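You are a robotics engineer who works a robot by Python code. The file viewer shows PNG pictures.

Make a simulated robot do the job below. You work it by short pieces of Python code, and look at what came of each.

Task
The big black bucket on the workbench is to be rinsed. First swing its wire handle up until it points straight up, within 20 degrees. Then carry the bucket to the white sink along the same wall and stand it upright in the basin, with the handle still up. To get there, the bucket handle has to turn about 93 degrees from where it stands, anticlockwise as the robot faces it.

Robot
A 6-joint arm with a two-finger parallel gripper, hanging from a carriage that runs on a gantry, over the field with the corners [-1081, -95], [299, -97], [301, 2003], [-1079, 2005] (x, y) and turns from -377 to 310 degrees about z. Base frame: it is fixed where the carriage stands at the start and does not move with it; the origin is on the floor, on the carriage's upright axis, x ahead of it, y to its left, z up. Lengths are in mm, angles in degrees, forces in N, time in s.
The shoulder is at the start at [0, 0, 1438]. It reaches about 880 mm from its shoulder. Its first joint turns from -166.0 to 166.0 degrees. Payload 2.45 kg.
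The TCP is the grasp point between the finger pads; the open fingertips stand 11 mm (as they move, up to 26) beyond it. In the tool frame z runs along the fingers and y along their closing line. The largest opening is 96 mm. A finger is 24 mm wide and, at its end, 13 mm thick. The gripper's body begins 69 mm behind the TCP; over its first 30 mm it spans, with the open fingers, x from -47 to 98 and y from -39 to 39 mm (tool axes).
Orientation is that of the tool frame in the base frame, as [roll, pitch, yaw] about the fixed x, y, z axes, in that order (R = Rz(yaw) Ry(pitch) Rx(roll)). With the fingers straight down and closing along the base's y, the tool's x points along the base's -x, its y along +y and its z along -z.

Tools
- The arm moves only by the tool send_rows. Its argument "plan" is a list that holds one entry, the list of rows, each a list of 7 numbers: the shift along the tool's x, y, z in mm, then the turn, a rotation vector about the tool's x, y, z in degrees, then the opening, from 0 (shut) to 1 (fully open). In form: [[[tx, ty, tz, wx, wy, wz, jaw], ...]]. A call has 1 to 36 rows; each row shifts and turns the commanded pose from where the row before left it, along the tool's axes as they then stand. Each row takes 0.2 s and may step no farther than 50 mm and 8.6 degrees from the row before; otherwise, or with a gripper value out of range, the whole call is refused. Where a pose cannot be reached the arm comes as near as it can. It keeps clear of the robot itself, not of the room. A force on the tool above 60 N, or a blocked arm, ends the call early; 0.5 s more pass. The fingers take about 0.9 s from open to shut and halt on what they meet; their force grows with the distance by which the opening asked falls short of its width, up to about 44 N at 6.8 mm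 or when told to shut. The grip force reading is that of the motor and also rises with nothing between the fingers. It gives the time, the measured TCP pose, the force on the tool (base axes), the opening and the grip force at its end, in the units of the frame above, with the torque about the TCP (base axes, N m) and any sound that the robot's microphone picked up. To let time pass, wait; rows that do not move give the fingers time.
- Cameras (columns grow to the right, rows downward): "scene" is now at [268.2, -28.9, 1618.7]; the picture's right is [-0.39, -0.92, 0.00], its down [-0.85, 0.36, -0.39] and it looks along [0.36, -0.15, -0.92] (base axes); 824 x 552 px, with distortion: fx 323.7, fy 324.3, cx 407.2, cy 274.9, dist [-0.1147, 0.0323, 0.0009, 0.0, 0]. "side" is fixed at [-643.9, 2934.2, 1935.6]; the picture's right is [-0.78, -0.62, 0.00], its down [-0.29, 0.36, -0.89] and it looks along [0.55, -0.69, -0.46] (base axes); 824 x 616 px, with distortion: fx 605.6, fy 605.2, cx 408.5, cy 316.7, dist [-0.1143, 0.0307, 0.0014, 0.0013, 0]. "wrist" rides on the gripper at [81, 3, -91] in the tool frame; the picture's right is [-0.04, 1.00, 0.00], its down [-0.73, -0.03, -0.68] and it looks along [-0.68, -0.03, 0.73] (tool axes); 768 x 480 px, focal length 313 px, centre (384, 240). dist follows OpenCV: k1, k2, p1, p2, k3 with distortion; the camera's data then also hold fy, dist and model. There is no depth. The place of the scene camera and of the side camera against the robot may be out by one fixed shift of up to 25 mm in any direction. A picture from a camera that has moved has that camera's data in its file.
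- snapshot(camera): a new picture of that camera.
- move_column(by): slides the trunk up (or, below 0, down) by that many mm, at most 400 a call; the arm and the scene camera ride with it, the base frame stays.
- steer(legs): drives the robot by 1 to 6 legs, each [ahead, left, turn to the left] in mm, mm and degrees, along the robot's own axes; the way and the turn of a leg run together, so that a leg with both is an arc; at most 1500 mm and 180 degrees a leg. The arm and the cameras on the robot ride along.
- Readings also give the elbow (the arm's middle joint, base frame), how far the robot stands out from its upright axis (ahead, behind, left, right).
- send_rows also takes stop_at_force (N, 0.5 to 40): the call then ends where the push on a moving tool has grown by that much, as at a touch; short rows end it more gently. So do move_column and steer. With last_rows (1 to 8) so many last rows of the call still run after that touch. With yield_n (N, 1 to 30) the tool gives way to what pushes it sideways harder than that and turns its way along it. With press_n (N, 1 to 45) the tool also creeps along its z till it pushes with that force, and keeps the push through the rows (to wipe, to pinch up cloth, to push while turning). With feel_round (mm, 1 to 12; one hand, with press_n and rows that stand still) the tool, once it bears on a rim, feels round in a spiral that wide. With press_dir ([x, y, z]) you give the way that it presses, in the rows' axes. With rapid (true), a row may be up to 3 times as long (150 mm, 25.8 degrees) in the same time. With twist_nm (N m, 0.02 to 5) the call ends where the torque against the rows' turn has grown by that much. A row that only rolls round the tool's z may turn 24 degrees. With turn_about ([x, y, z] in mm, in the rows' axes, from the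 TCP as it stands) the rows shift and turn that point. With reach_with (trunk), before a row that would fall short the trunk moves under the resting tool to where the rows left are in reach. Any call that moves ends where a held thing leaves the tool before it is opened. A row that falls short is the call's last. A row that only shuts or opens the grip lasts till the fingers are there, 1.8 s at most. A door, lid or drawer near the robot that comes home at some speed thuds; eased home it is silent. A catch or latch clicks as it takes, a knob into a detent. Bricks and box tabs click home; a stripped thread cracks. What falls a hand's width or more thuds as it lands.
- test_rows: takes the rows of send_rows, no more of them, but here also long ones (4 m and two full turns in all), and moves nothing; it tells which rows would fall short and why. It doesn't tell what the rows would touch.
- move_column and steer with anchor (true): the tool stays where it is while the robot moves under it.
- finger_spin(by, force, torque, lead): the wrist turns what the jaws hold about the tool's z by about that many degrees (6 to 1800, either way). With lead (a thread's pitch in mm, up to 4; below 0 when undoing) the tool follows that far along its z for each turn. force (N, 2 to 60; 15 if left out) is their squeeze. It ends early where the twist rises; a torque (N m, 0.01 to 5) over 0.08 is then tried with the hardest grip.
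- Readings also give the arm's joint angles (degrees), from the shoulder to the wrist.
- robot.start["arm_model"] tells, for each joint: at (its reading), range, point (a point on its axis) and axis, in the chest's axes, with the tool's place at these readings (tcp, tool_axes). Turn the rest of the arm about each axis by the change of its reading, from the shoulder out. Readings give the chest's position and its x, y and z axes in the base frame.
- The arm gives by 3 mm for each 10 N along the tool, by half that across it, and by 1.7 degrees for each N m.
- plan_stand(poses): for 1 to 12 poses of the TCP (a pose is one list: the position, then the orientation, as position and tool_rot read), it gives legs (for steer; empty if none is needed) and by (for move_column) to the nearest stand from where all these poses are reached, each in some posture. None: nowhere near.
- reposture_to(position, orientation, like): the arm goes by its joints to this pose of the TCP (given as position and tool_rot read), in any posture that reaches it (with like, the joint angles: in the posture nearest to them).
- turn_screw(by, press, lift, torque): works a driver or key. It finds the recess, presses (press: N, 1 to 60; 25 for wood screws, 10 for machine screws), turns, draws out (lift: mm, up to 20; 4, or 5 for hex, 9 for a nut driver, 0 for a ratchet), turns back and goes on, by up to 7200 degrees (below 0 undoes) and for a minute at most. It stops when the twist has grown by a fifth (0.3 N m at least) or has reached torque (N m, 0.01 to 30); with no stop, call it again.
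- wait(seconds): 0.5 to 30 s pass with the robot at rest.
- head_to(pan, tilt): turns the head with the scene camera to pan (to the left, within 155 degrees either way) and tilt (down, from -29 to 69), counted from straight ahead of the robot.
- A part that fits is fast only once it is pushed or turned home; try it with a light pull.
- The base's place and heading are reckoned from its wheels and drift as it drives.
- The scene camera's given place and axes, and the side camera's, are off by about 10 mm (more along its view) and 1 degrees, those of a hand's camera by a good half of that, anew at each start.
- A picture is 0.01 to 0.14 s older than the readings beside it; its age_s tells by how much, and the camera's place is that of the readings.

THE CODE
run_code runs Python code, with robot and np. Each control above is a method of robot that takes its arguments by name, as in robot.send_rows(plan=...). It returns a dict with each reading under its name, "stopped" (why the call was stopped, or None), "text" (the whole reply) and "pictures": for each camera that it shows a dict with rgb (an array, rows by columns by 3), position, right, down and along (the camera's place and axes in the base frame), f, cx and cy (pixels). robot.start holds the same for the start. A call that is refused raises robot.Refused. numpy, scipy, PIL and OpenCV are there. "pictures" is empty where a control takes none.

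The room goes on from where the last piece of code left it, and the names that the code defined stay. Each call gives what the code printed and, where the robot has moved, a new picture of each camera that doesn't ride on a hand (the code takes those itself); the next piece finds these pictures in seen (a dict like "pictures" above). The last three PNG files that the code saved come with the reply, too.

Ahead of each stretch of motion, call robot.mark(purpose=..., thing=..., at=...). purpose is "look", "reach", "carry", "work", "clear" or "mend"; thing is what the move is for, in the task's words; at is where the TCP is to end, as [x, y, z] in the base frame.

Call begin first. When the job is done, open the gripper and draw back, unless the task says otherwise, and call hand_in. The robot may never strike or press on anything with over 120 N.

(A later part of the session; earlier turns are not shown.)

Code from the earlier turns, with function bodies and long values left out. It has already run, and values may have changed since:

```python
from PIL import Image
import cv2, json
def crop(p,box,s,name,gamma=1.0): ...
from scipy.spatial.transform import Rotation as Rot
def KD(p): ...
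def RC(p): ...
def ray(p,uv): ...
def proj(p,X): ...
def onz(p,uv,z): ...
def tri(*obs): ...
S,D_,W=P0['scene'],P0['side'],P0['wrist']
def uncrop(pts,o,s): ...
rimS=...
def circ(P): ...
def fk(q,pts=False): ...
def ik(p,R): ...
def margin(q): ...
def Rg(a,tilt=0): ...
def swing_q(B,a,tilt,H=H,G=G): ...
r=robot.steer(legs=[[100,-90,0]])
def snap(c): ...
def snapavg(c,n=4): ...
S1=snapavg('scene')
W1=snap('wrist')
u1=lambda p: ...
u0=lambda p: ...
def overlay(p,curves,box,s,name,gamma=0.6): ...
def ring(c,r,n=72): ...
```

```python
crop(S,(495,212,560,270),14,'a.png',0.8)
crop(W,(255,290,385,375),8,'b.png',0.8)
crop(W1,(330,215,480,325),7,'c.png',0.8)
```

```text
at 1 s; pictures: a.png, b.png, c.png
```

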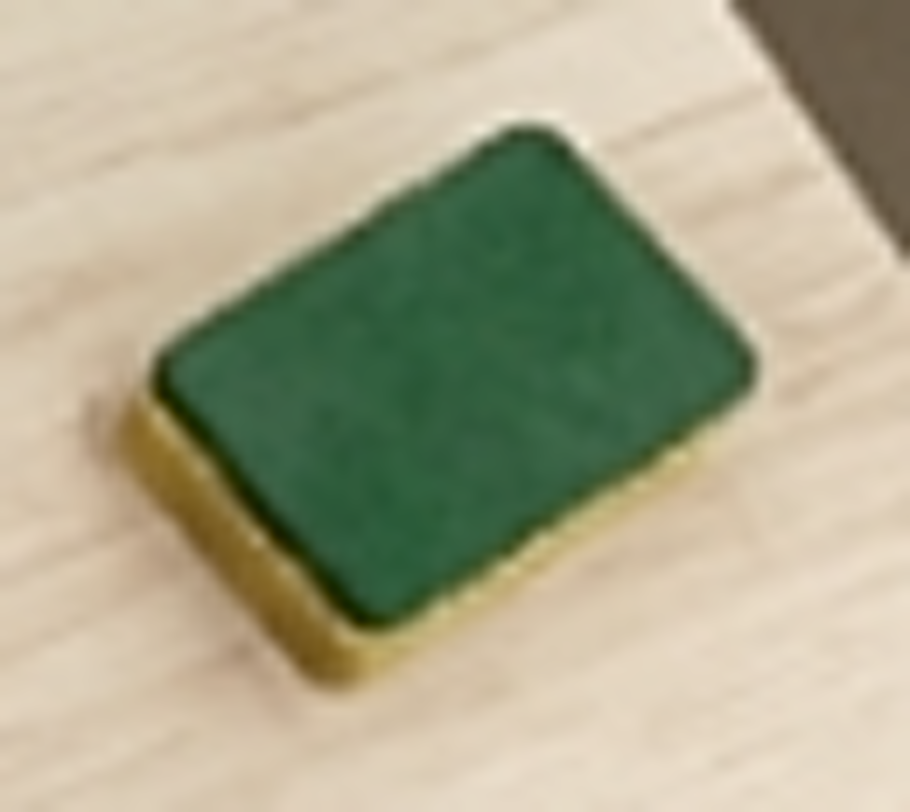

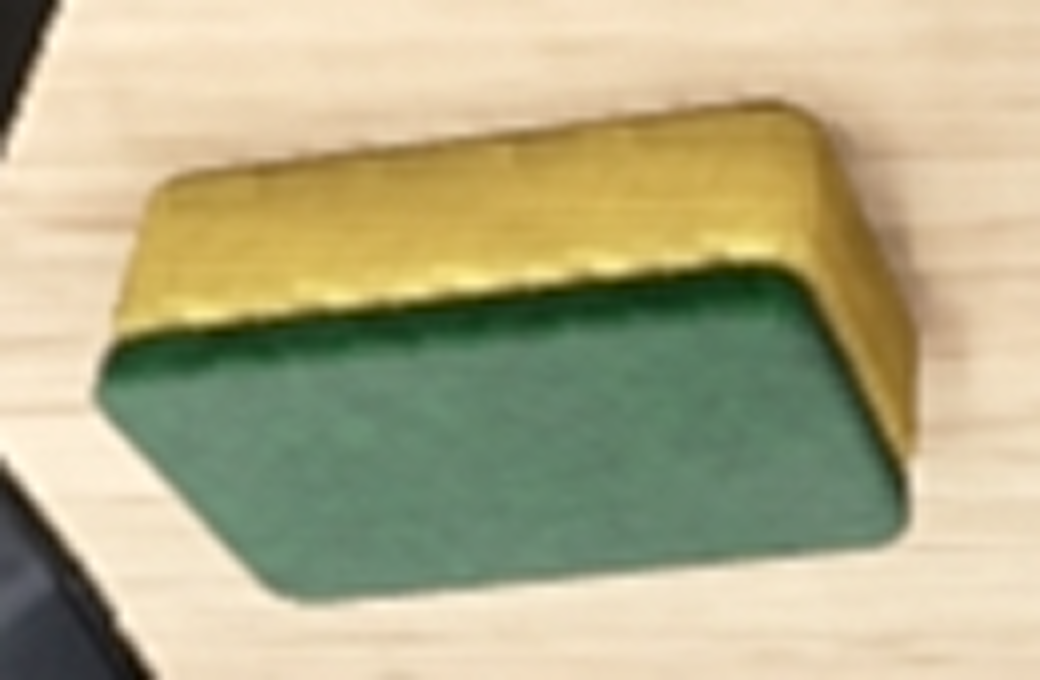

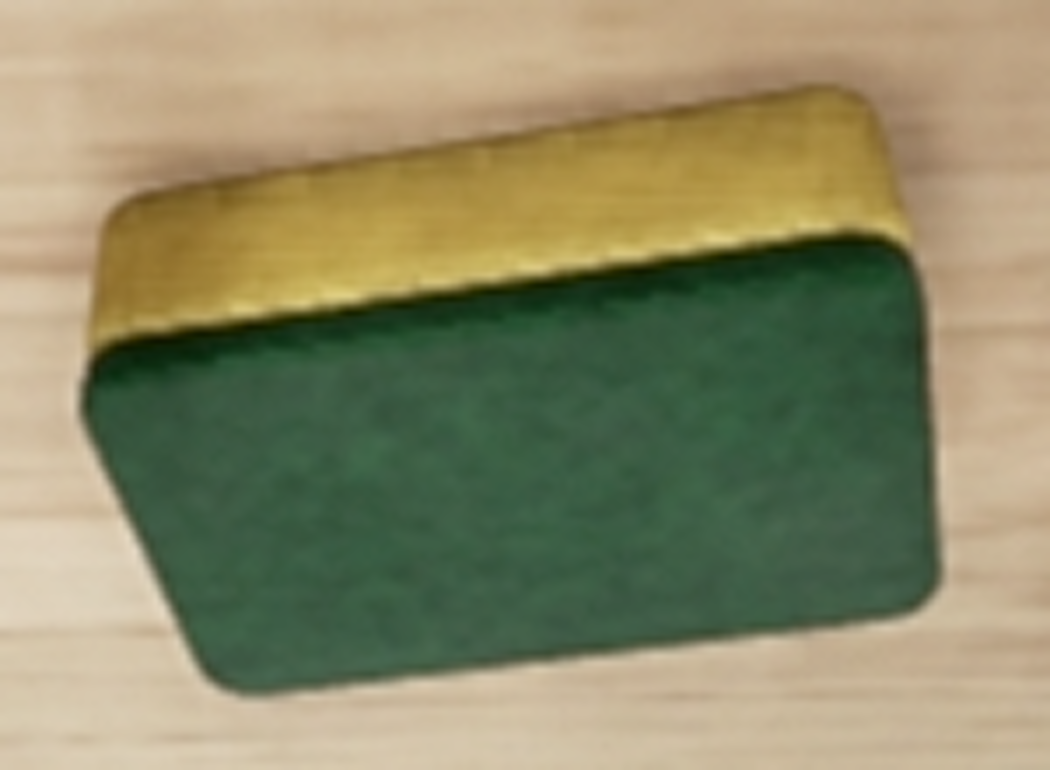

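```python
cS=uncrop([(530,122),(758,372),(380,622),(165,370)],(495,212),14)
cS1=uncrop([(773,709),(840,787),(724,868),(660,792)],(330,90),4)
cW=uncrop([(285,598),(102,392),(795,320),(900,535)],(255,290),8)
cW1=uncrop([(220,685),(88,395),(908,280),(932,602)],(330,215),7)
dd=[]
for i in range(4):
    a,ea=tri((S,cS[i]),(S1,cS1[i]));b,eb=tri((W,cW[i]),(W1,cW1[i]));print(a,ea,b,eb,b-a);dd.append(b-a)
OFF=np.mean(dd,0);print(OFF)
rimS1=uncrop([(90,340),(160,225),(260,143),(380,95),(510,80),(640,98),(750,148),(835,230),(888,330),(903,440),(885,555),(820,665),(720,748),(600,798),(490,811),(380,800)],(290,140),5)
for z in [1150,1160,1170,1180]: print(z,circ([onz(S,u,z) for u in rimS]),circ([onz(S1,u,z) for u in rimS1]))
print([onz(S1,u,1150) for u in uncrop([(818,190),(936,368)],(290,140),5)])
def pose(r): return np.array(r['position'],float),Rot.from_euler('xyz',r['tool_rot'],degrees=True).as_matrix()
def to_rows(p,R,way):
    rows=[]
    for p2,R2,j in way:
        rows.append([*map(float,R.T@(p2-p)),*map(float,Rot.from_matrix(R.T@R2).as_rotvec(degrees=True)),float(j)]);p,R=p2,R2
    return rows
B=np.array(r['chest position']);pc,Rc=pose(r)
```

```text
[ 545.6 -483.2  949.5] [0.0, 0.0] [ 541.8 -475.1  927.4] [0.0, 0.0] [ -3.8   8.2 -22.1]
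[ 490.2 -500.   939.7] [0.5, 0.5] [ 485.8 -484.8  927. ] [0.1, 0.1] [ -4.4  15.2 -12.6]
[ 476.9 -416.8  930.2] [0.0, 0.0] [ 470.3 -395.4  927.9] [0.3, 0.3] [-6.5 21.4 -2.3]
[ 527.4 -397.5  948. ] [0.4, 0.4] [ 525.  -386.4  928.7] [0.6, 0.6] [ -2.4  11.1 -19.3]
[ -4.3  14.  -14.1]
1150 (array([ 664.1, -207.3]), np.float64(146.1), np.float64(1.9)) (array([ 659. , -203.9]), np.float64(145.0), np.float64(1.4))
1160 (array([ 655.6, -203.5]), np.float64(143.0), np.float64(1.8)) (array([ 652.8, -202.1]), np.float64(141.9), np.float64(1.4))
1170 (array([ 647.2, -199.7]), np.float64(139.9), np.float64(1.8)) (array([ 646.6, -200.2]), np.float64(138.8), np.float64(1.3))
1180 (array([ 638.8, -195.9]), np.float64(136.8), np.float64(1.8)) (array([ 640.4, -198.4]), np.float64(135.7), np.float64(1.3))
[array([ 697.7, -349.6, 1150. ]), array([ 612.1, -352.6, 1150. ])]
at 1 s; pictures: none, as the robot has not moved
```

```python
G=np.array([648,-329,1130.]);C=np.array([643,-186,1153.])
Rgr=Rg(40,4);ppre=G-110*Rgr[:,2]
qa=ik(pc-B,Rc);qb=ik(ppre-B,Rgr);print(qa,qb)
def ease(n,k=0.25):
    t=(np.arange(n)+.5)/n;v=np.minimum(1,np.minimum(t,1-t)/k);return np.cumsum(v)/v.sum()
way=[]
for s in ease(20,0.2):
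    p,R=fk(qa+s*(qb-qa));U,_,V=np.linalg.svd(R);way.append((p+B,U@V,1-0.45*s))
way[-1]=(ppre,Rgr,0.55)
rows=to_rows(pc,Rc,way)
for w,ro in zip(way,rows):
    cam=w[0]+w[1]@[98,0,-69];tip=w[0]+w[1]@[12,0,26]
    print(w[0],round(np.linalg.norm(ro[:3]),1),round(np.linalg.norm(ro[3:6]),1),round(np.linalg.norm((cam-C)[:2])),round(np.linalg.norm((tip-C)[:2])))
print(robot.test_rows(plan=[rows])['text'])
```

```text
[  51.7   21.9    0.    93.6    0.  -115.4  -51.7] [ 57.   35.2   0.   56.8  87.7 -97.   -1.3]
[ 385.9 -446.7  999.2] 2.3 0.6 441 374
[ 392.  -444.5  997.5] 6.8 1.9 437 368
[ 402.2 -440.7  995.3] 11.1 3.3 429 356
[ 416.3 -434.8  993.3] 15.3 4.7 417 340
[ 431.9 -427.8  992.7] 17.2 5.5 403 321
[ 447.1 -420.7  994.1] 16.8 5.6 389 303
[ 461.7 -413.6  997.3] 16.5 5.8 375 285
[ 475.6 -406.8 1002.4] 16.3 5.9 360 268
[ 488.8 -400.5 1009.4] 16.2 6.0 346 252
[ 501.3 -395.  1018.1] 16.2 6.2 332 238
[ 512.8 -390.4 1028.5] 16.2 6.3 318 225
[ 523.5 -387.  1040.5] 16.4 6.4 306 214
[ 533.1 -385.  1053.9] 16.6 6.5 295 205
[ 541.6 -384.4 1068.5] 16.9 6.6 286 198
[ 549.1 -385.5 1084.1] 17.3 6.7 278 194
[ 555.3 -388.4 1100.5] 17.8 6.8 272 193
[ 559.7 -392.3 1115.4] 16.0 6.0 269 194
[ 562.2 -396.1 1126.2] 11.7 4.3 268 197
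[ 563.5 -398.7 1132.7] 7.1 2.6 267 199
[ 563.7 -399.5 1134.9] 2.4 0.9 267 199
every row is in reach
at 1 s; pictures: scene, side
```

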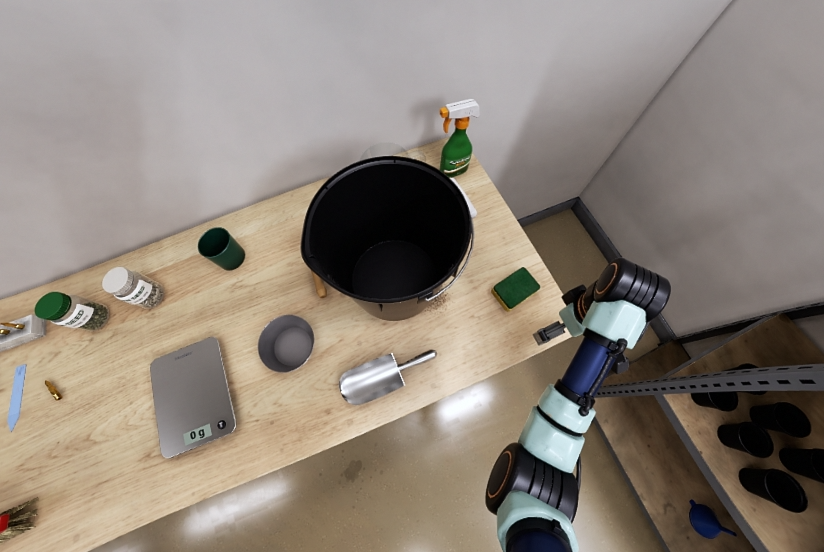

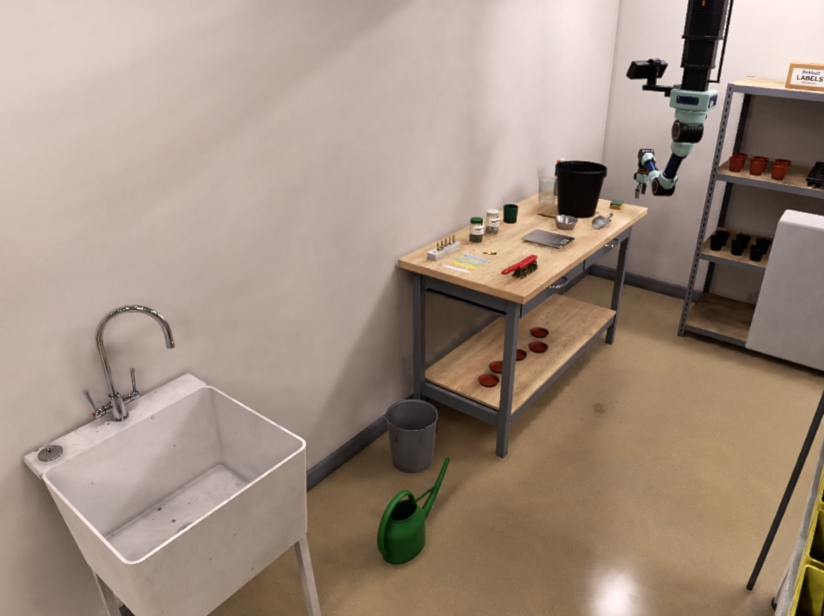

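```python
ss=ease(20,0.2)
way2=[]
for (p,R,j),s in zip(way,ss):
    lin=pc+s*(ppre-pc);way2.append((0.4*p+0.6*lin,R,j))
print([round(margin(ik(p-B,R))) for p,R,j in way2])
rows=to_rows(pc,Rc,way2)
t=robot.test_rows(plan=[rows])['text'];print(t)
if 'every row' in t:
    robot.mark(purpose='reach',thing='wire handle of the black bucket',at=ppre.tolist())
    r=robot.send_rows(plan=[rows]);print(r['text'])
    cmd=(ppre.copy(),Rgr.copy())
    W2=snapavg('wrist');r2=r
    crop(W2,(0,0,768,480),2,'a.png',0.7)
    print(Rot.from_matrix(Rgr).as_euler('xyz',degrees=True),ppre)
```

```text
[0, 0, -1, -1, 0, 0, 1, 2, 3, 4, 5, 7, 9, 10, 12, 14, 16, 17, 18, 18]
every row is in reach
t: 5.7
position: [563.1, -400.3, 1133.6]
tool_rot: [92.6, 3.2, 130.3]
contact_force: [0.5, 0.3, 0.4]
ft_torque: [0.0, 0.04, -0.01]
finger_gap: 54.0
gripper_force: 0.2
joint angles: [57.0, 35.5, 0.0, 56.3, 87.5, -97.2, -1.7]
elbow: [228.1, -288.8, 1172.2]
joints allow a turn about the tool's z of: [170.0, -170.0]
trunk travel left (down, up): [-392.0, 210.0]
robot x, y, heading: [97.3, -91.6, 0.1]
stands out: [489.0, 95.0, 101.0, 508.0]
chest position: [100.8, -89.7, 1438.3]
chest axes: [[1.0, 0.0, 0.0], [0.0, 1.0, 0.0], [0.0, 0.0, 1.0]]
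head pan, tilt: [-23.0, 66.9]
[ 92.6   3.1 130.1] [ 563.7 -399.5 1134.9]
at 6 s; pictures: scene, side, a.png
```

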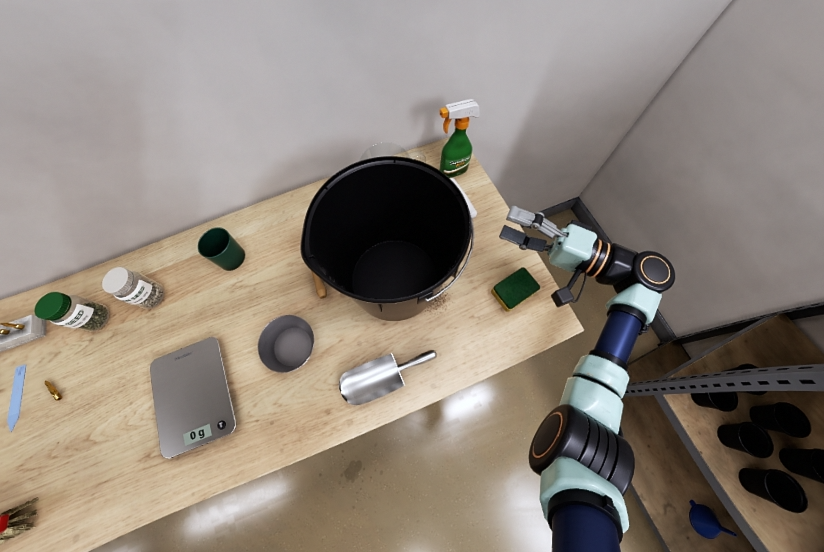

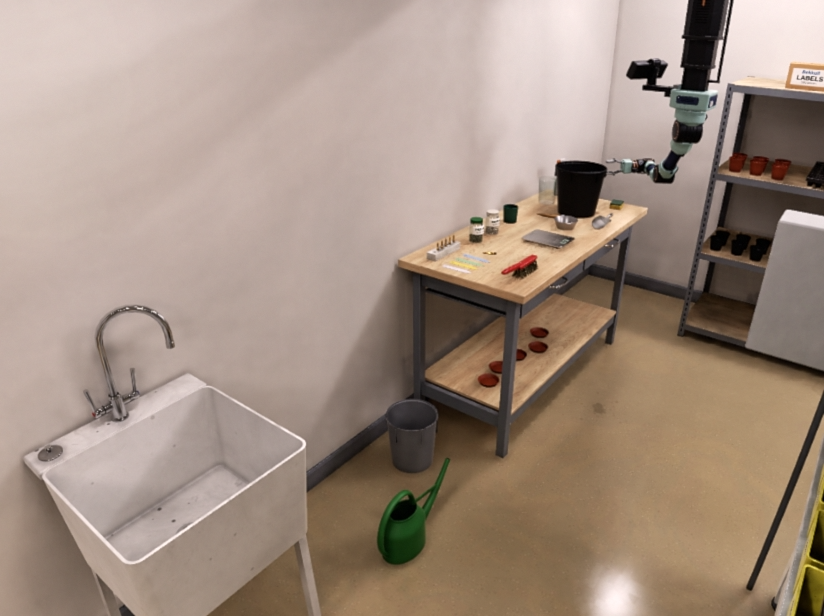

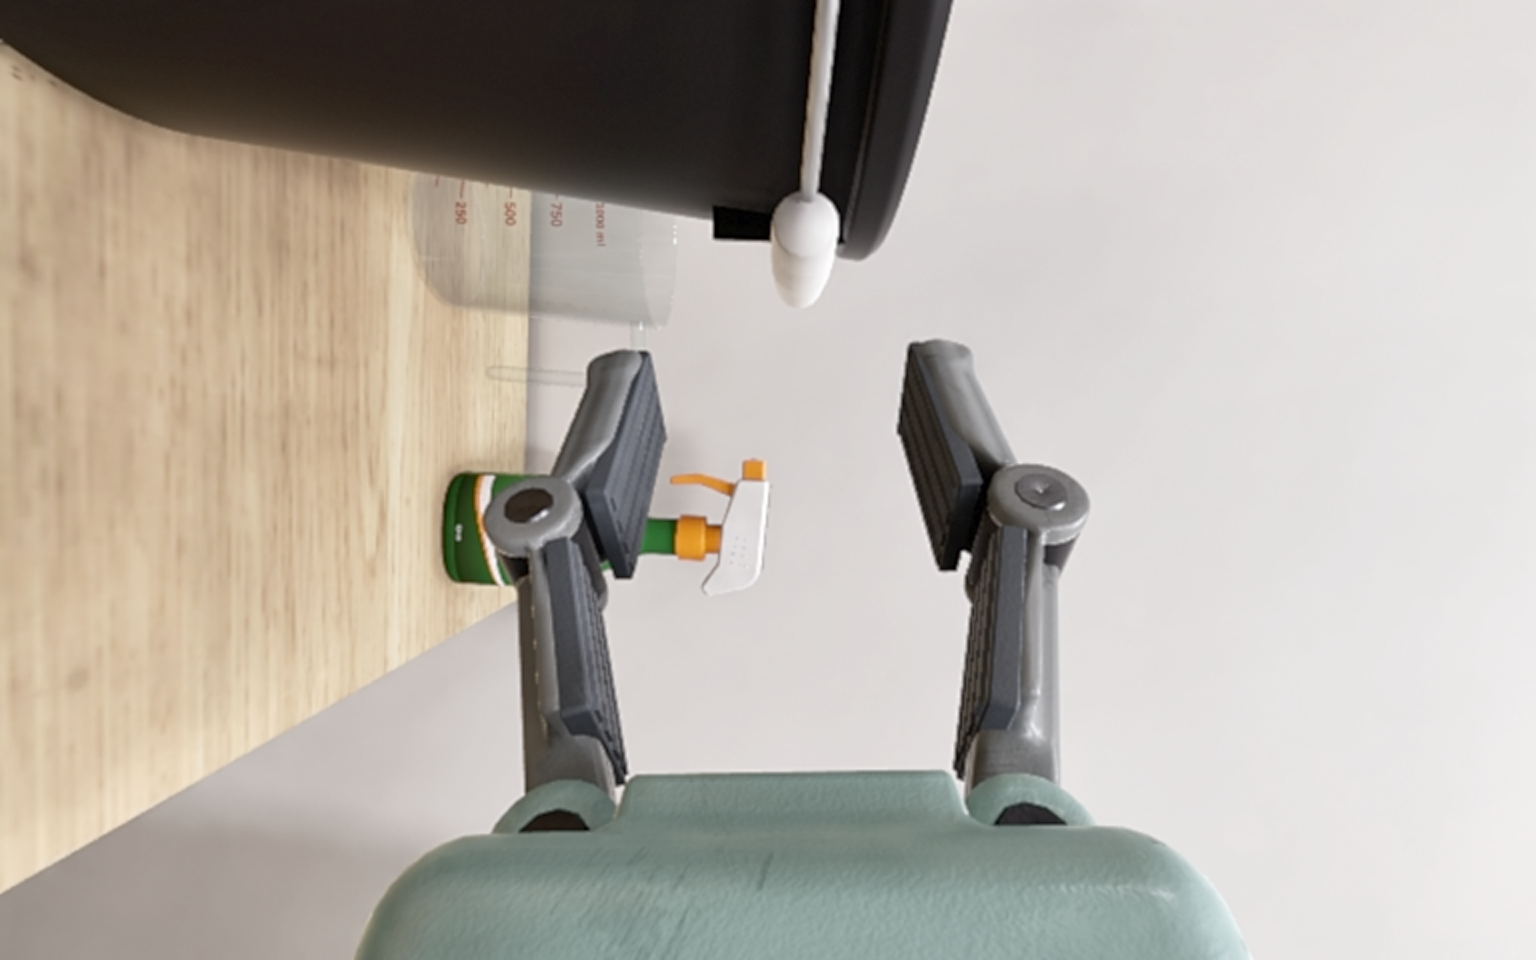

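```python
S2=snapavg('scene',6)
crop(W2,(340,0,490,170),7,'a.png',0.5)
crop(S2,(410,165,580,315),7,'b.png',0.7)
print(W2['position'],W2['along']*100)
crop(W2,(230,155,560,310),4,'c.png',0.6)
```

```text
[ 442.6 -396.3 1137.9] [99.9 -4.6 -2.5]
at 6 s; pictures: a.png, b.png, c.png
```

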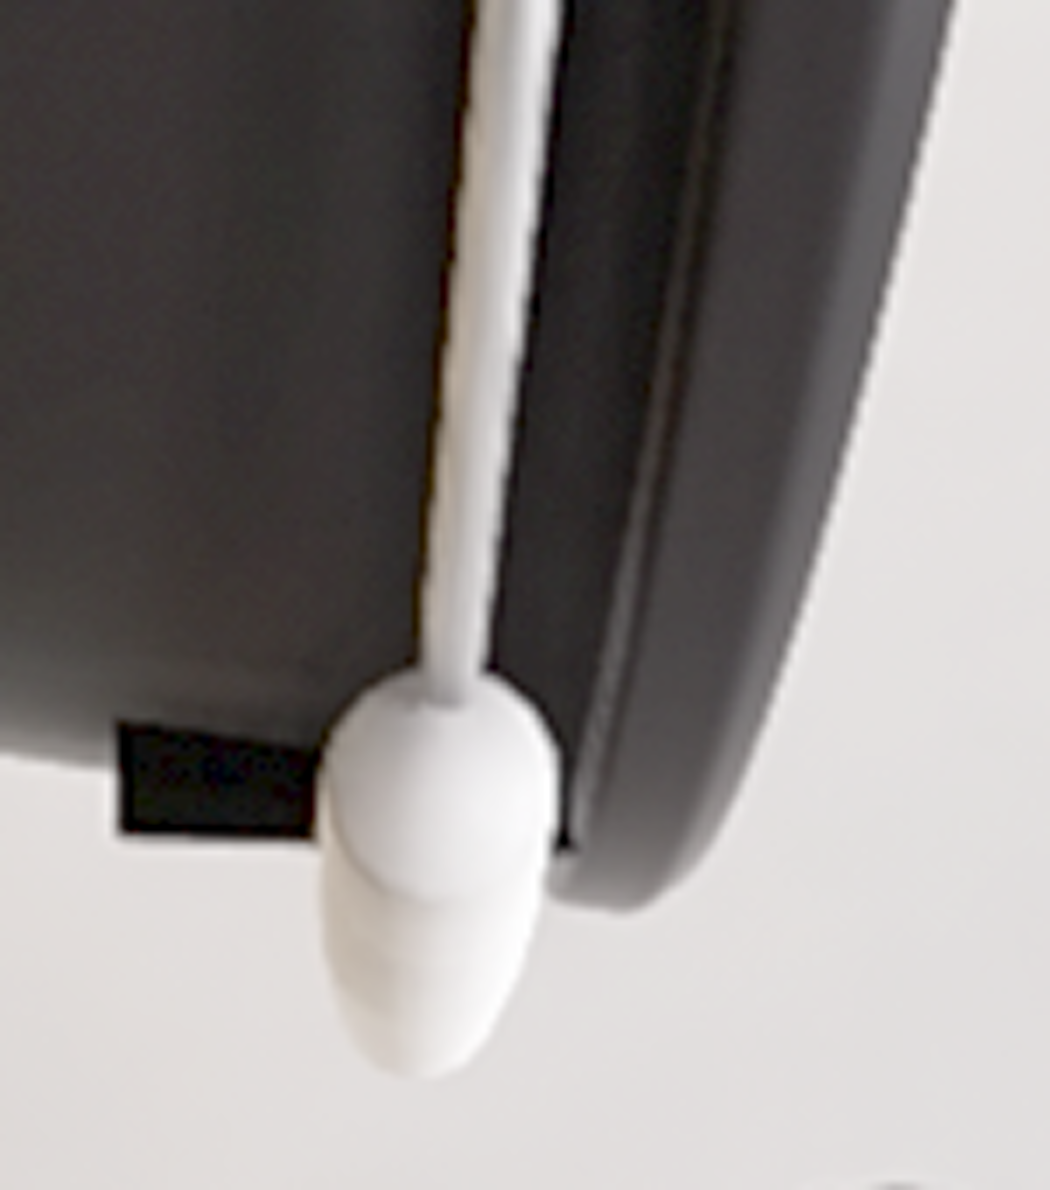

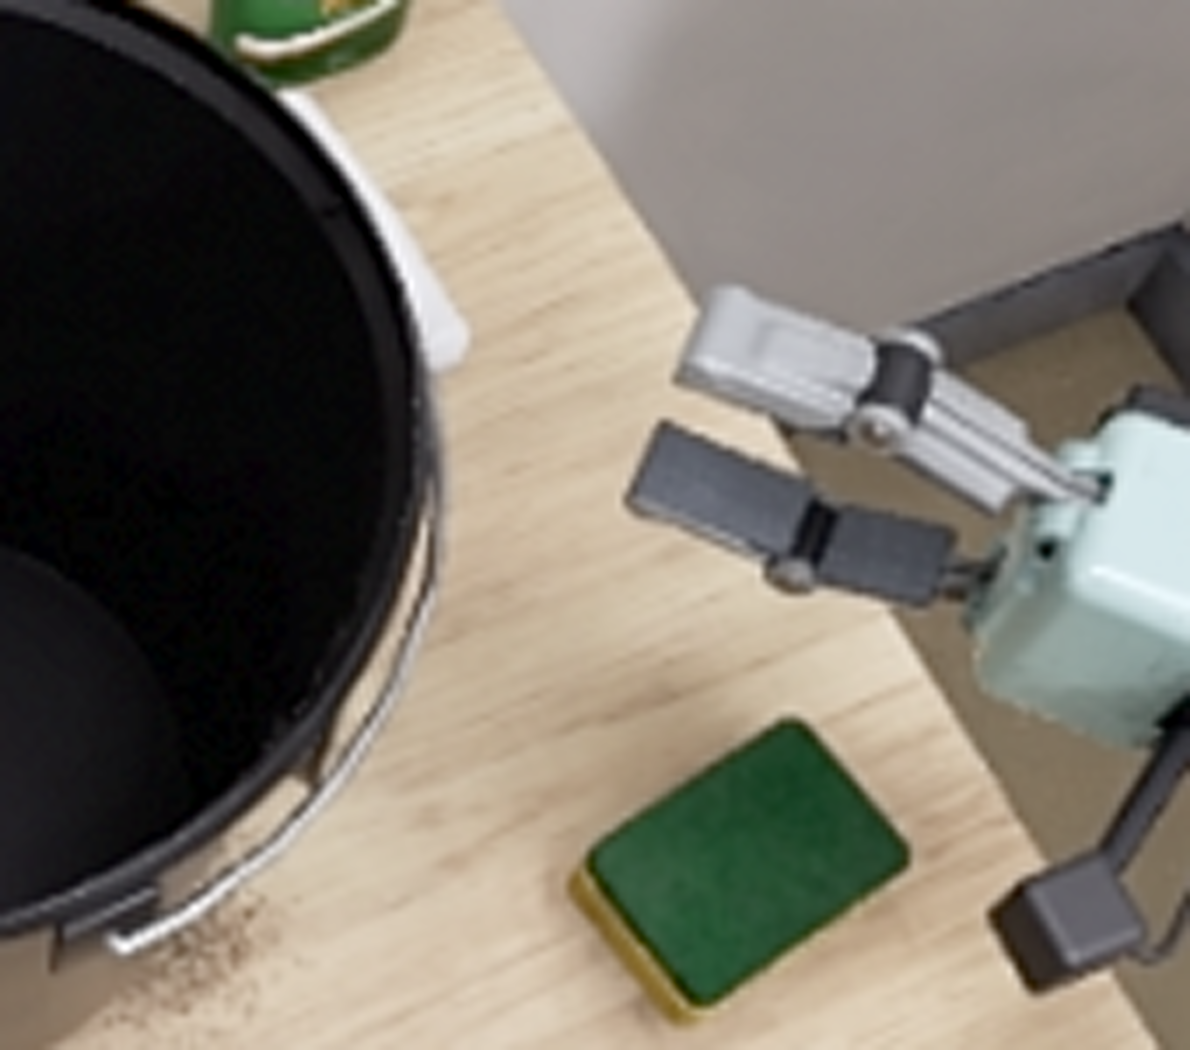

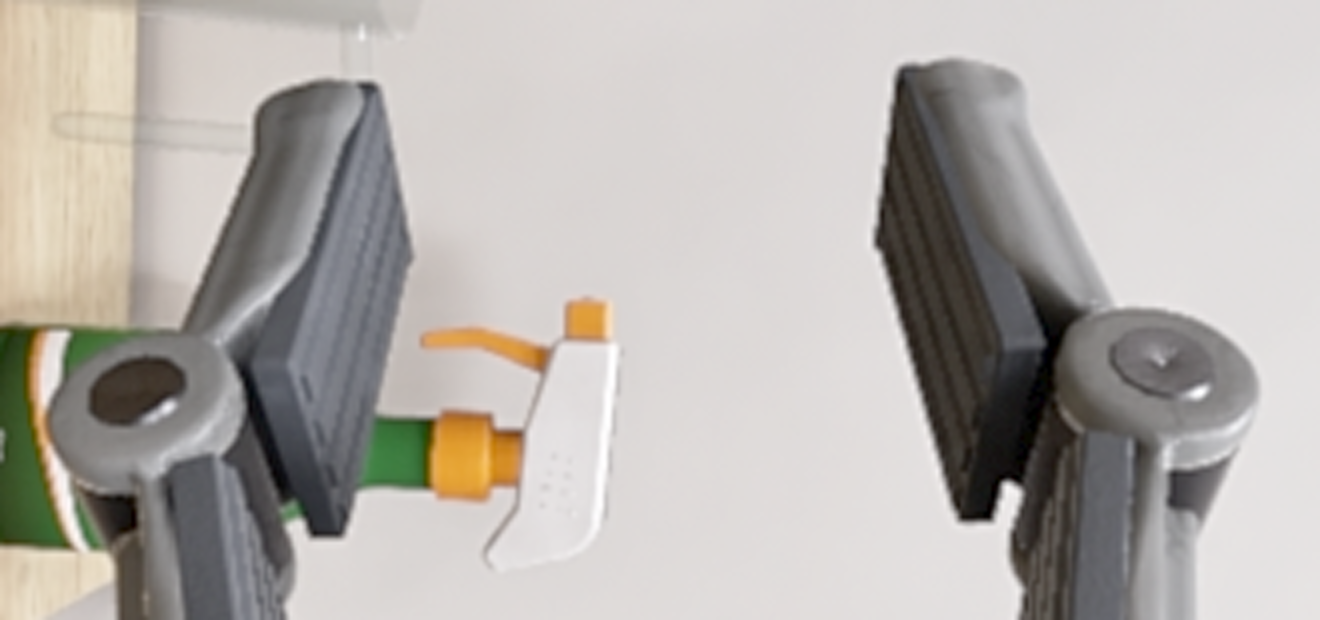

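```python
p2,R2=pose(r2)
def tool_ray(p,uv,pp,RR):
    o,d=ray(p,uv);return RR.T@(o-pp),RR.T@d
padL=uncrop([(377,84),(413,258),(288,360),(346,535)],(230,155),4);padR=uncrop([(898,66),(875,243),(1003,348),(958,520)],(230,155),4)
for a,b in zip(padL,padR):
    o,d1=tool_ray(W2,a,p2,R2);_,d2=tool_ray(W2,b,p2,R2)
    s=np.linalg.lstsq(np.c_[-d1,d2],[0,54,0],rcond=None)[0];print(o+d1*s[0],o+d2*s[1])
print('cam',o)
# scene: lower pad tip corners
for uv,t in [((627,497),(11.5,-27,24.5)),((665,422),(-11.5,-27,24.5)),((674,381),(11.5,27,24.5))]:
    X=p2+R2@np.array(t);u=uncrop([uv],(410,165),7)[0]
    for dz in [0,-15]:
        print(X,dz,X-onz(S2,u,X[2]-dz))
```

```text
[ 12.7 -23.4  24.5] [12.6 30.6 24.5]
[-11.1 -23.4  25.1] [-11.1  30.6  25.1]
[ 15.8 -23.2 -20.6] [ 15.4  30.8 -21. ]
[ -6.6 -23.2 -19.6] [ -6.6  30.8 -19.6]
cam [ 80.6   4.8 -89.6]
[ 574.4 -377.7 1104.9] 0 [-2.3 13.2  0. ]
[ 574.4 -377.7 1104.9] -15 [  3.8   5.3 -15. ]
[ 589.3 -395.2 1106.2] 0 [-3.1 16.2  0. ]
[ 589.3 -395.2 1106.2] -15 [  3.5   7.6 -15. ]
[ 574.3 -373.8 1158.8] 0 [-4.3 15.5  0. ]
[ 574.3 -373.8 1158.8] -15 [  2.6   6.7 -15. ]
at 6 s; pictures: none, as the robot has not moved
```

```python
WOFF=np.array([-0.8,-3.7,0.])
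def fixW(p,r):
    q=dict(p);q['position']=np.array(p['position'])+pose(r)[1]@WOFF;return q
SOFF=np.array([2,8.5,-12.])
def fixS(p):
    q=dict(p);q['position']=np.array(p['position'])+SOFF;return q
W2f=fixW(W2,r2);S2f=fixS(S2);Sf=fixS(S)
uw=lambda p:uncrop([p],(340,0),7)[0];us=lambda p:uncrop([p],(410,165),7)[0]
print('near end outer',tri((W2f,uw((435,905))),(S2f,us((470,340)))))
print('far end outer',tri((W2f,uw((420,1080))),(S2f,us((310,100)))))
def onx(p,uv,x):
    o,d=ray(p,uv); return o+d*(x-o[0])/d[0]
for n,u,x in [('near top',(558,785),614),('near bot',(318,795),614),('near inner',(440,665),614),('near outer',(435,905),614),('far outer',(420,1080),700),('mid top',(538,900),657),('mid bot',(322,910),657),('rim tan',(625,912),690),('rim tan low',(555,900),690),('rim top',(690,865),690),('rib',(120,833),657),('rib in',(120,722),657)]:
    print(n,onx(W2f,uw(u),x))
for z in [1150,1155,1160]: print(z,circ([onz(S2f,u,z) for u in rimS1]))
print('pivot',onz(S2f,us((118,945)),1140))
print('wire',[onz(S2f,us(u),1137) for u in [(200,908),(300,822),(380,715),(430,595),(440,500),(430,410)]])
```

```text
near end outer (array([ 615. , -344.8, 1137. ]), [0.2, 0.2])
far end outer (array([ 696.5, -340.4, 1137.9]), [1.0, 1.0])
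near top [ 614.  -335.7 1145.9]
near bot [ 614.  -337.  1127.6]
near inner [ 614.  -327.  1136.5]
near outer [ 614.  -345.  1136.9]
far outer [ 700.  -338.7 1137.4]
mid top [ 657.  -331.1 1147.4]
mid bot [ 657.  -332.7 1126.8]
rim tan [ 690.  -321.9 1159.1]
rim tan low [ 690.  -320.8 1151.3]
rim top [ 690.  -316.5 1166. ]
rib [ 657.  -326.1 1107.1]
rib in [ 657.  -315.6 1106.7]
1150 (array([ 653.9, -193.6]), np.float64(141.3), np.float64(1.4))
1155 (array([ 650.8, -192.7]), np.float64(139.7), np.float64(1.3))
1160 (array([ 647.7, -191.8]), np.float64(138.2), np.float64(1.3))
pivot [ 505. -199. 1140.]
wire [array([ 506.6, -219.7, 1137. ]), array([ 516.3, -249. , 1137. ]), array([ 532.7, -277.6, 1137. ]), array([ 555.7, -302.5, 1137. ]), array([ 577.5, -316.7, 1137. ]), array([ 600.8, -326.2, 1137. ])]
at 6 s; pictures: none, as the robot has not moved
```

```python
yaw=np.radians(3.3);U=np.array([np.cos(yaw),np.sin(yaw),0]);N=np.array([np.sin(yaw),-np.cos(yaw),0]);Z=np.array([0,0,1.])
Gc=np.array([656.5,-333.5,1137.]);Hc=Gc-143*N+7.5*Z
R0=Rg(40,0)
def Qs(th): return Rot.from_rotvec(-U*np.radians(th)).as_matrix()
for th in [0,20,45,70,90]:
    q=ik(Hc+Qs(th)@(145*N)-B,Qs(th)@R0);print(th,q,margin(q))
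K=Gc-29*U-3.5*N
pin=K-R0@[12,0,26];print(pin,ik(pin-B,R0))
def lin(p0,Ra,p1,Rb,j0,j1,n,k=0.3):
    rv=Rot.from_matrix(Ra.T@Rb).as_rotvec()
    return [(p0+s*(p1-p0),Ra@Rot.from_rotvec(rv*s).as_matrix(),j0+(j1-j0)*s) for s in ease(n,k)]
way=lin(cmd[0],cmd[1],pin+[0,0,1],R0,0.55,0.33,9,0.4)
rows=to_rows(*cmd,way)
robot.mark(purpose='reach',thing='wire handle of the black bucket',at=pin.tolist())
r=robot.send_rows(plan=[rows]);print(r['text']);cmd=way[-1][:2]
W3=snapavg('wrist');r3=r;S3=snapavg('scene')
crop(W3,(0,0,768,480),2,'a.png',0.6)
crop(W3,(300,80,500,260),6,'b.png',0.5)
crop(S3,(410,165,580,315),7,'c.png',0.7)
```

```text
0 [ 45.2  37.3   0.   53.   90.  -85.2   0.4] 29.82392391916555
20 [ 44.   35.8   0.   73.6  76.3 -86.8   4.3] 28.193749162920938
45 [ 38.9  35.5   0.   95.   58.4 -92.2   5.6] 22.831233647031652
70 [ 28.8  35.1   0.  112.1  37.4 -99.3   1. ] 15.65383192996697
90 [  16.8   33.3    0.   121.6   16.4 -102.8   -8.6] 12.23208452879419
[ 615.1 -357.6 1137. ] [ 50.   34.7   0.   56.2  90.  -90.    1. ]
t: 8.0
position: [615.9, -358.7, 1135.7]
tool_rot: [90.0, 0.4, 129.9]
contact_force: [1.1, 0.0, 0.2]
ft_torque: [0.03, 0.0, -0.01]
finger_gap: 32.1
gripper_force: 0.0
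joint angles: [49.9, 34.8, 0.0, 56.1, 90.0, -89.8, 0.6]
elbow: [249.2, -265.8, 1170.5]
joints allow a turn about the tool's z of: [170.0, -170.0]
trunk travel left (down, up): [-392.0, 210.0]
robot x, y, heading: [97.3, -91.6, 0.1]
stands out: [543.0, 97.0, 101.0, 464.0]
chest position: [100.8, -89.7, 1438.3]
chest axes: [[1.0, 0.0, 0.0], [0.0, 1.0, 0.0], [0.0, 0.0, 1.0]]
head pan, tilt: [-23.0, 66.9]
at 8 s; pictures: scene, side, a.png, b.png, c.png
```

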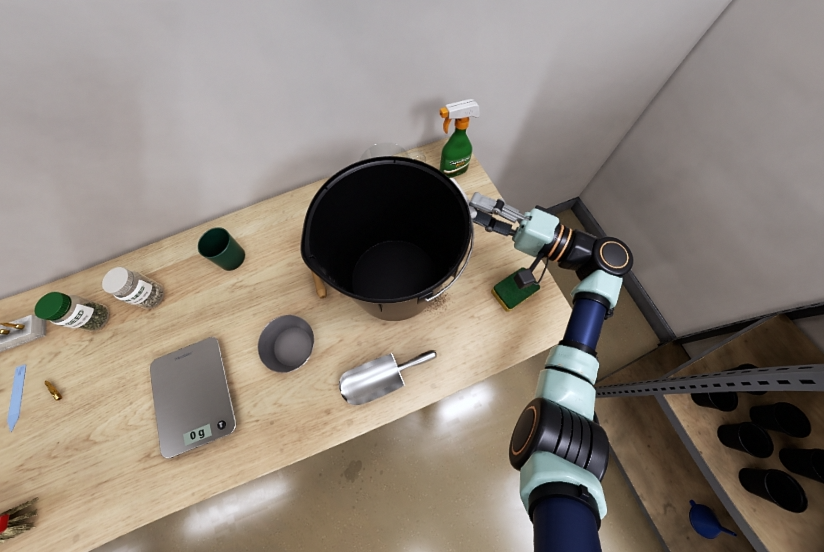

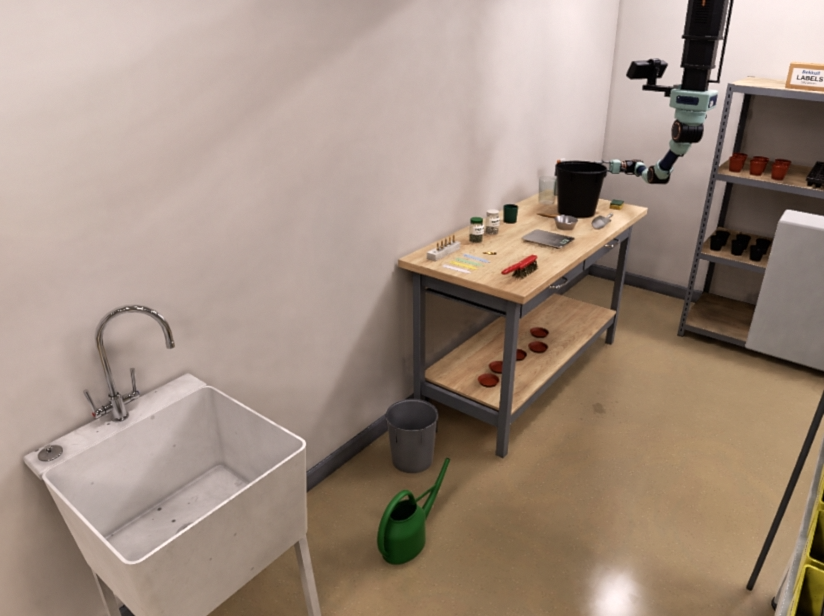

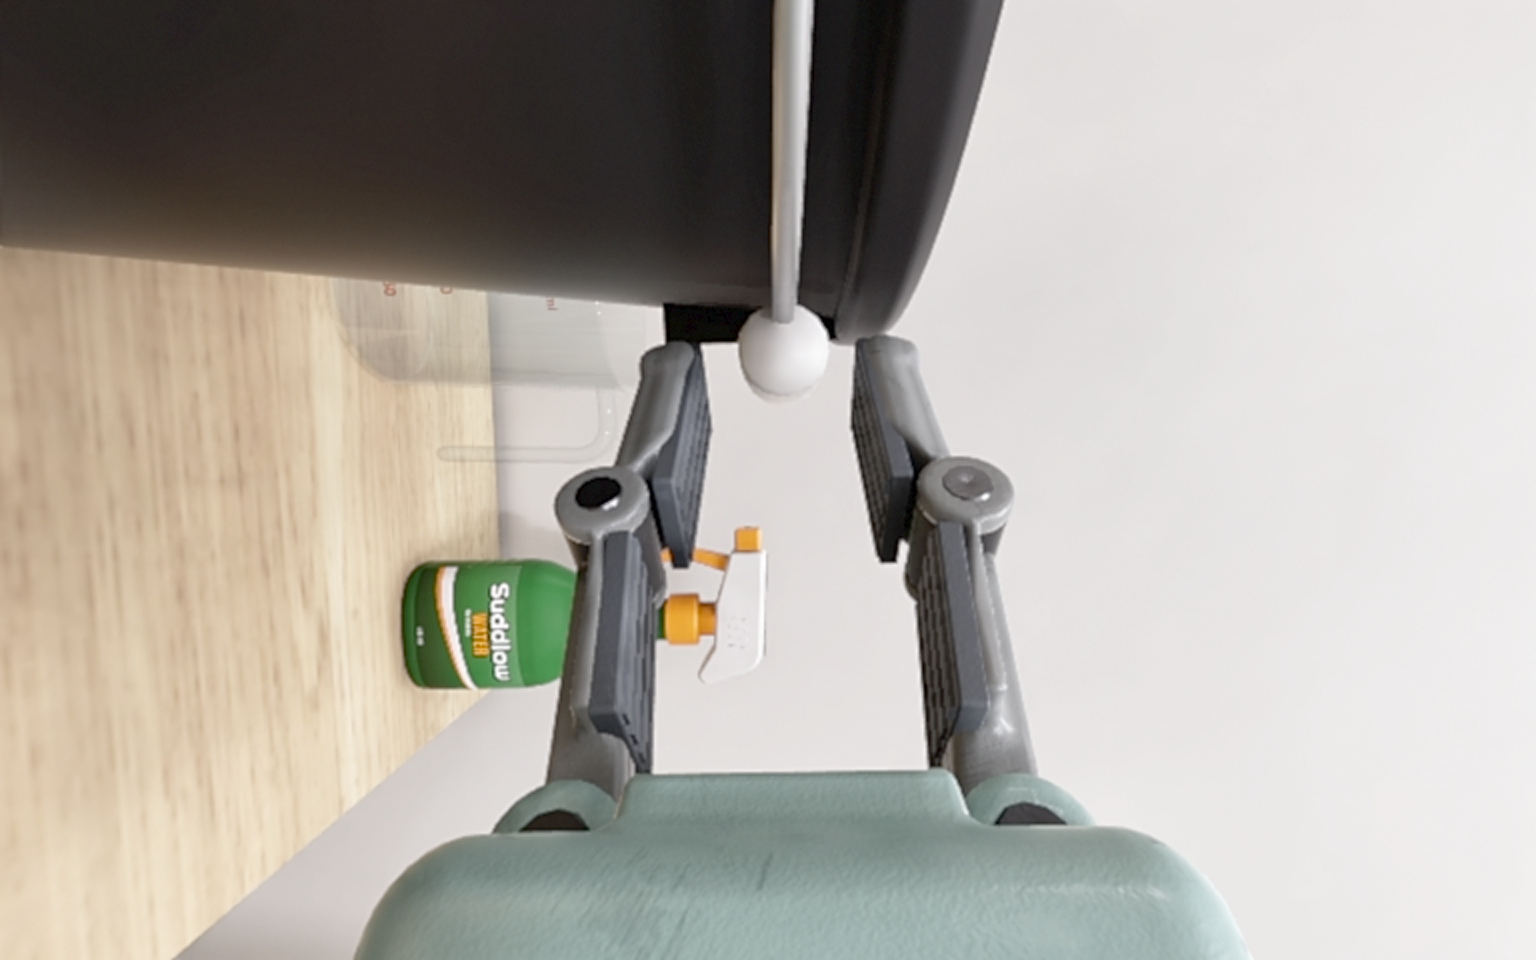

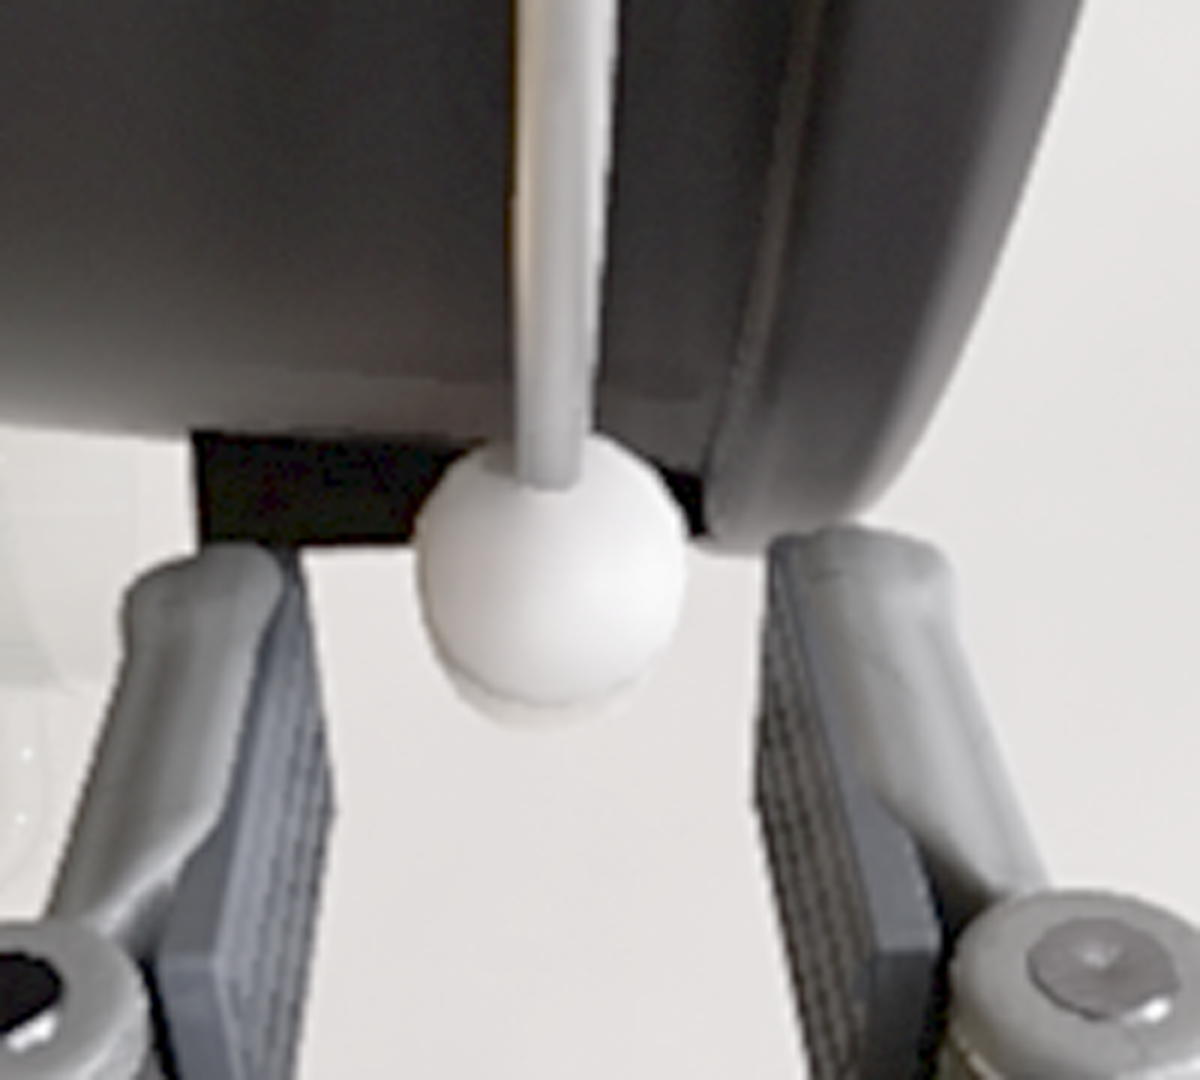

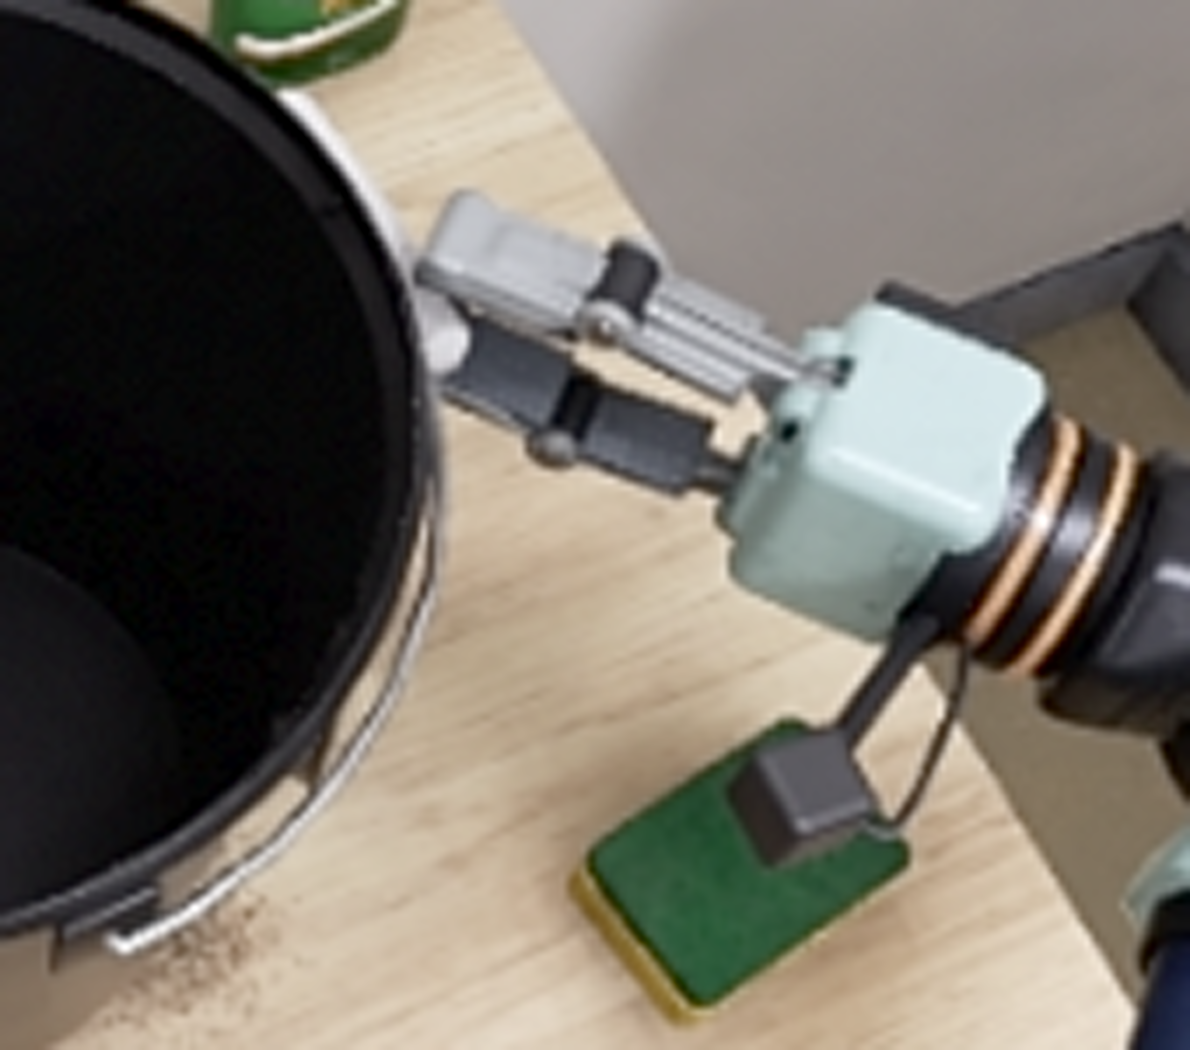

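```python
W3f=fixW(W3,r3);u3=lambda p:uncrop([p],(300,80),6)[0]
print('near end',tri((W2f,uw((438,786))),(W3f,u3((552,568)))))
print('rib',tri((W2f,uw((120,833))),(W3f,u3((200,549)))),tri((W2f,uw((120,722))),(W3f,u3((192,432)))))
print('far outer',tri((W2f,uw((420,1080))),(W3f,u3((535,733)))))
# rim: two tangents in the plan view
for p,u in [(W2f,uw((625,912))),(W3f,u3((765,553)))]:
    o,d=ray(p,u);d2=d[:2]/np.linalg.norm(d[:2]);n=np.array([-d2[1],d2[0]]);print('rim dist',(Hc[:2]-o[:2])@n, o+d*((Hc-o)@d))
p3,R3=pose(r3);k=p3+R3@[12,0,26];print('corner',k,np.linalg.norm((k-Hc)[:2]),(k-Hc)@N,(k-Hc)@U)
print('wire z',[onx(W3f,u3(u),x) for u,x in [((550,480),608),((560,200),585),((567,0),572)]],onx(W3f,(397,0),555),onx(W2f,(413,0),550))
print('rim z',onx(W3f,u3((708,520)),660),onx(W3f,u3((880,505)),640))
```

```text
near end (array([ 610.5, -337.3, 1137.4]), [0.7, 0.7])
rib (array([ 651.5, -328.2, 1108.4]), [0.7, 0.7]) (array([ 648.5, -319.2, 1108.5]), [0.8, 0.8])
far outer (array([ 684.8, -342.1, 1136.8]), [0.4, 0.4])
rim dist 137.58494982977913 [ 687.1 -322.7 1158.8]
rim dist 138.21218668595478 [ 668.8 -327.4 1158. ]
corner [ 628.1 -332.8 1135.6] 143.49686237936024 140.68569260186246 -28.264561023573542
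wire z [array([ 608. , -332.5, 1138.1]), array([ 585. , -324.1, 1138.7]), array([ 572. , -320.7, 1139. ])] [ 555.  -313.9 1139.6] [ 550.  -322.6 1137.8]
rim z [ 660.  -325.8 1152. ] [ 640.  -328.7 1163.4]
at 8 s; pictures: none, as the robot has not moved
```

```python
Hc=np.array([646,-190.8,1143.5])
loc0=p3-Hc;print(loc0@N,loc0@U,loc0@Z)
loc1=(loc0@N-1.5)*N+(loc0@U)*U
way=[];ss=ease(10,0.3)
for i,s in enumerate(ss):
    b=min(1,(i+1)/3);l=loc0+b*((loc1-loc0)@N)*N+min(1,s*2)*((loc1-loc0)@Z)*Z
    way.append((Hc+Qs(24*s)@l,Qs(24*s)@R3,0.33+(0.27-0.33)*b))
rows=to_rows(p3,R3,way)
robot.mark(purpose='work',thing='wire handle of the black bucket',at=way[-1][0].tolist())
r=robot.send_rows(plan=[rows]);print(r['text']);print(way[-1][0])
W4=snapavg('wrist');r4=r;S4=snapavg('scene')
crop(W4,(0,0,768,480),2,'a.png',0.6)
crop(S4,(290,130,580,330),4,'c.png',0.7)
```

```text
165.88891379801237 -39.71508880659362 -7.7999999999999545
t: 10.3
position: [614.6, -342.4, 1211.9]
tool_rot: [105.0, 19.1, 132.6]
contact_force: [0.4, 0.2, -0.2]
ft_torque: [-0.02, 0.0, -0.01]
finger_gap: 27.6
gripper_force: 0.4
joint angles: [48.1, 33.7, 0.0, 82.7, 75.4, -92.5, 6.9]
elbow: [248.7, -258.1, 1165.3]
joints allow a turn about the tool's z of: [160.0, -170.0]
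trunk travel left (down, up): [-392.0, 210.0]
robot x, y, heading: [97.3, -91.6, 0.1]
stands out: [542.0, 97.0, 101.0, 448.0]
chest position: [100.7, -89.6, 1438.3]
chest axes: [[1.0, 0.0, 0.0], [0.0, 1.0, 0.0], [0.0, 0.0, 1.0]]
head pan, tilt: [-23.0, 66.9]
[ 615.  -343.  1210.4]
at 10 s; pictures: scene, side, a.png, c.png
```

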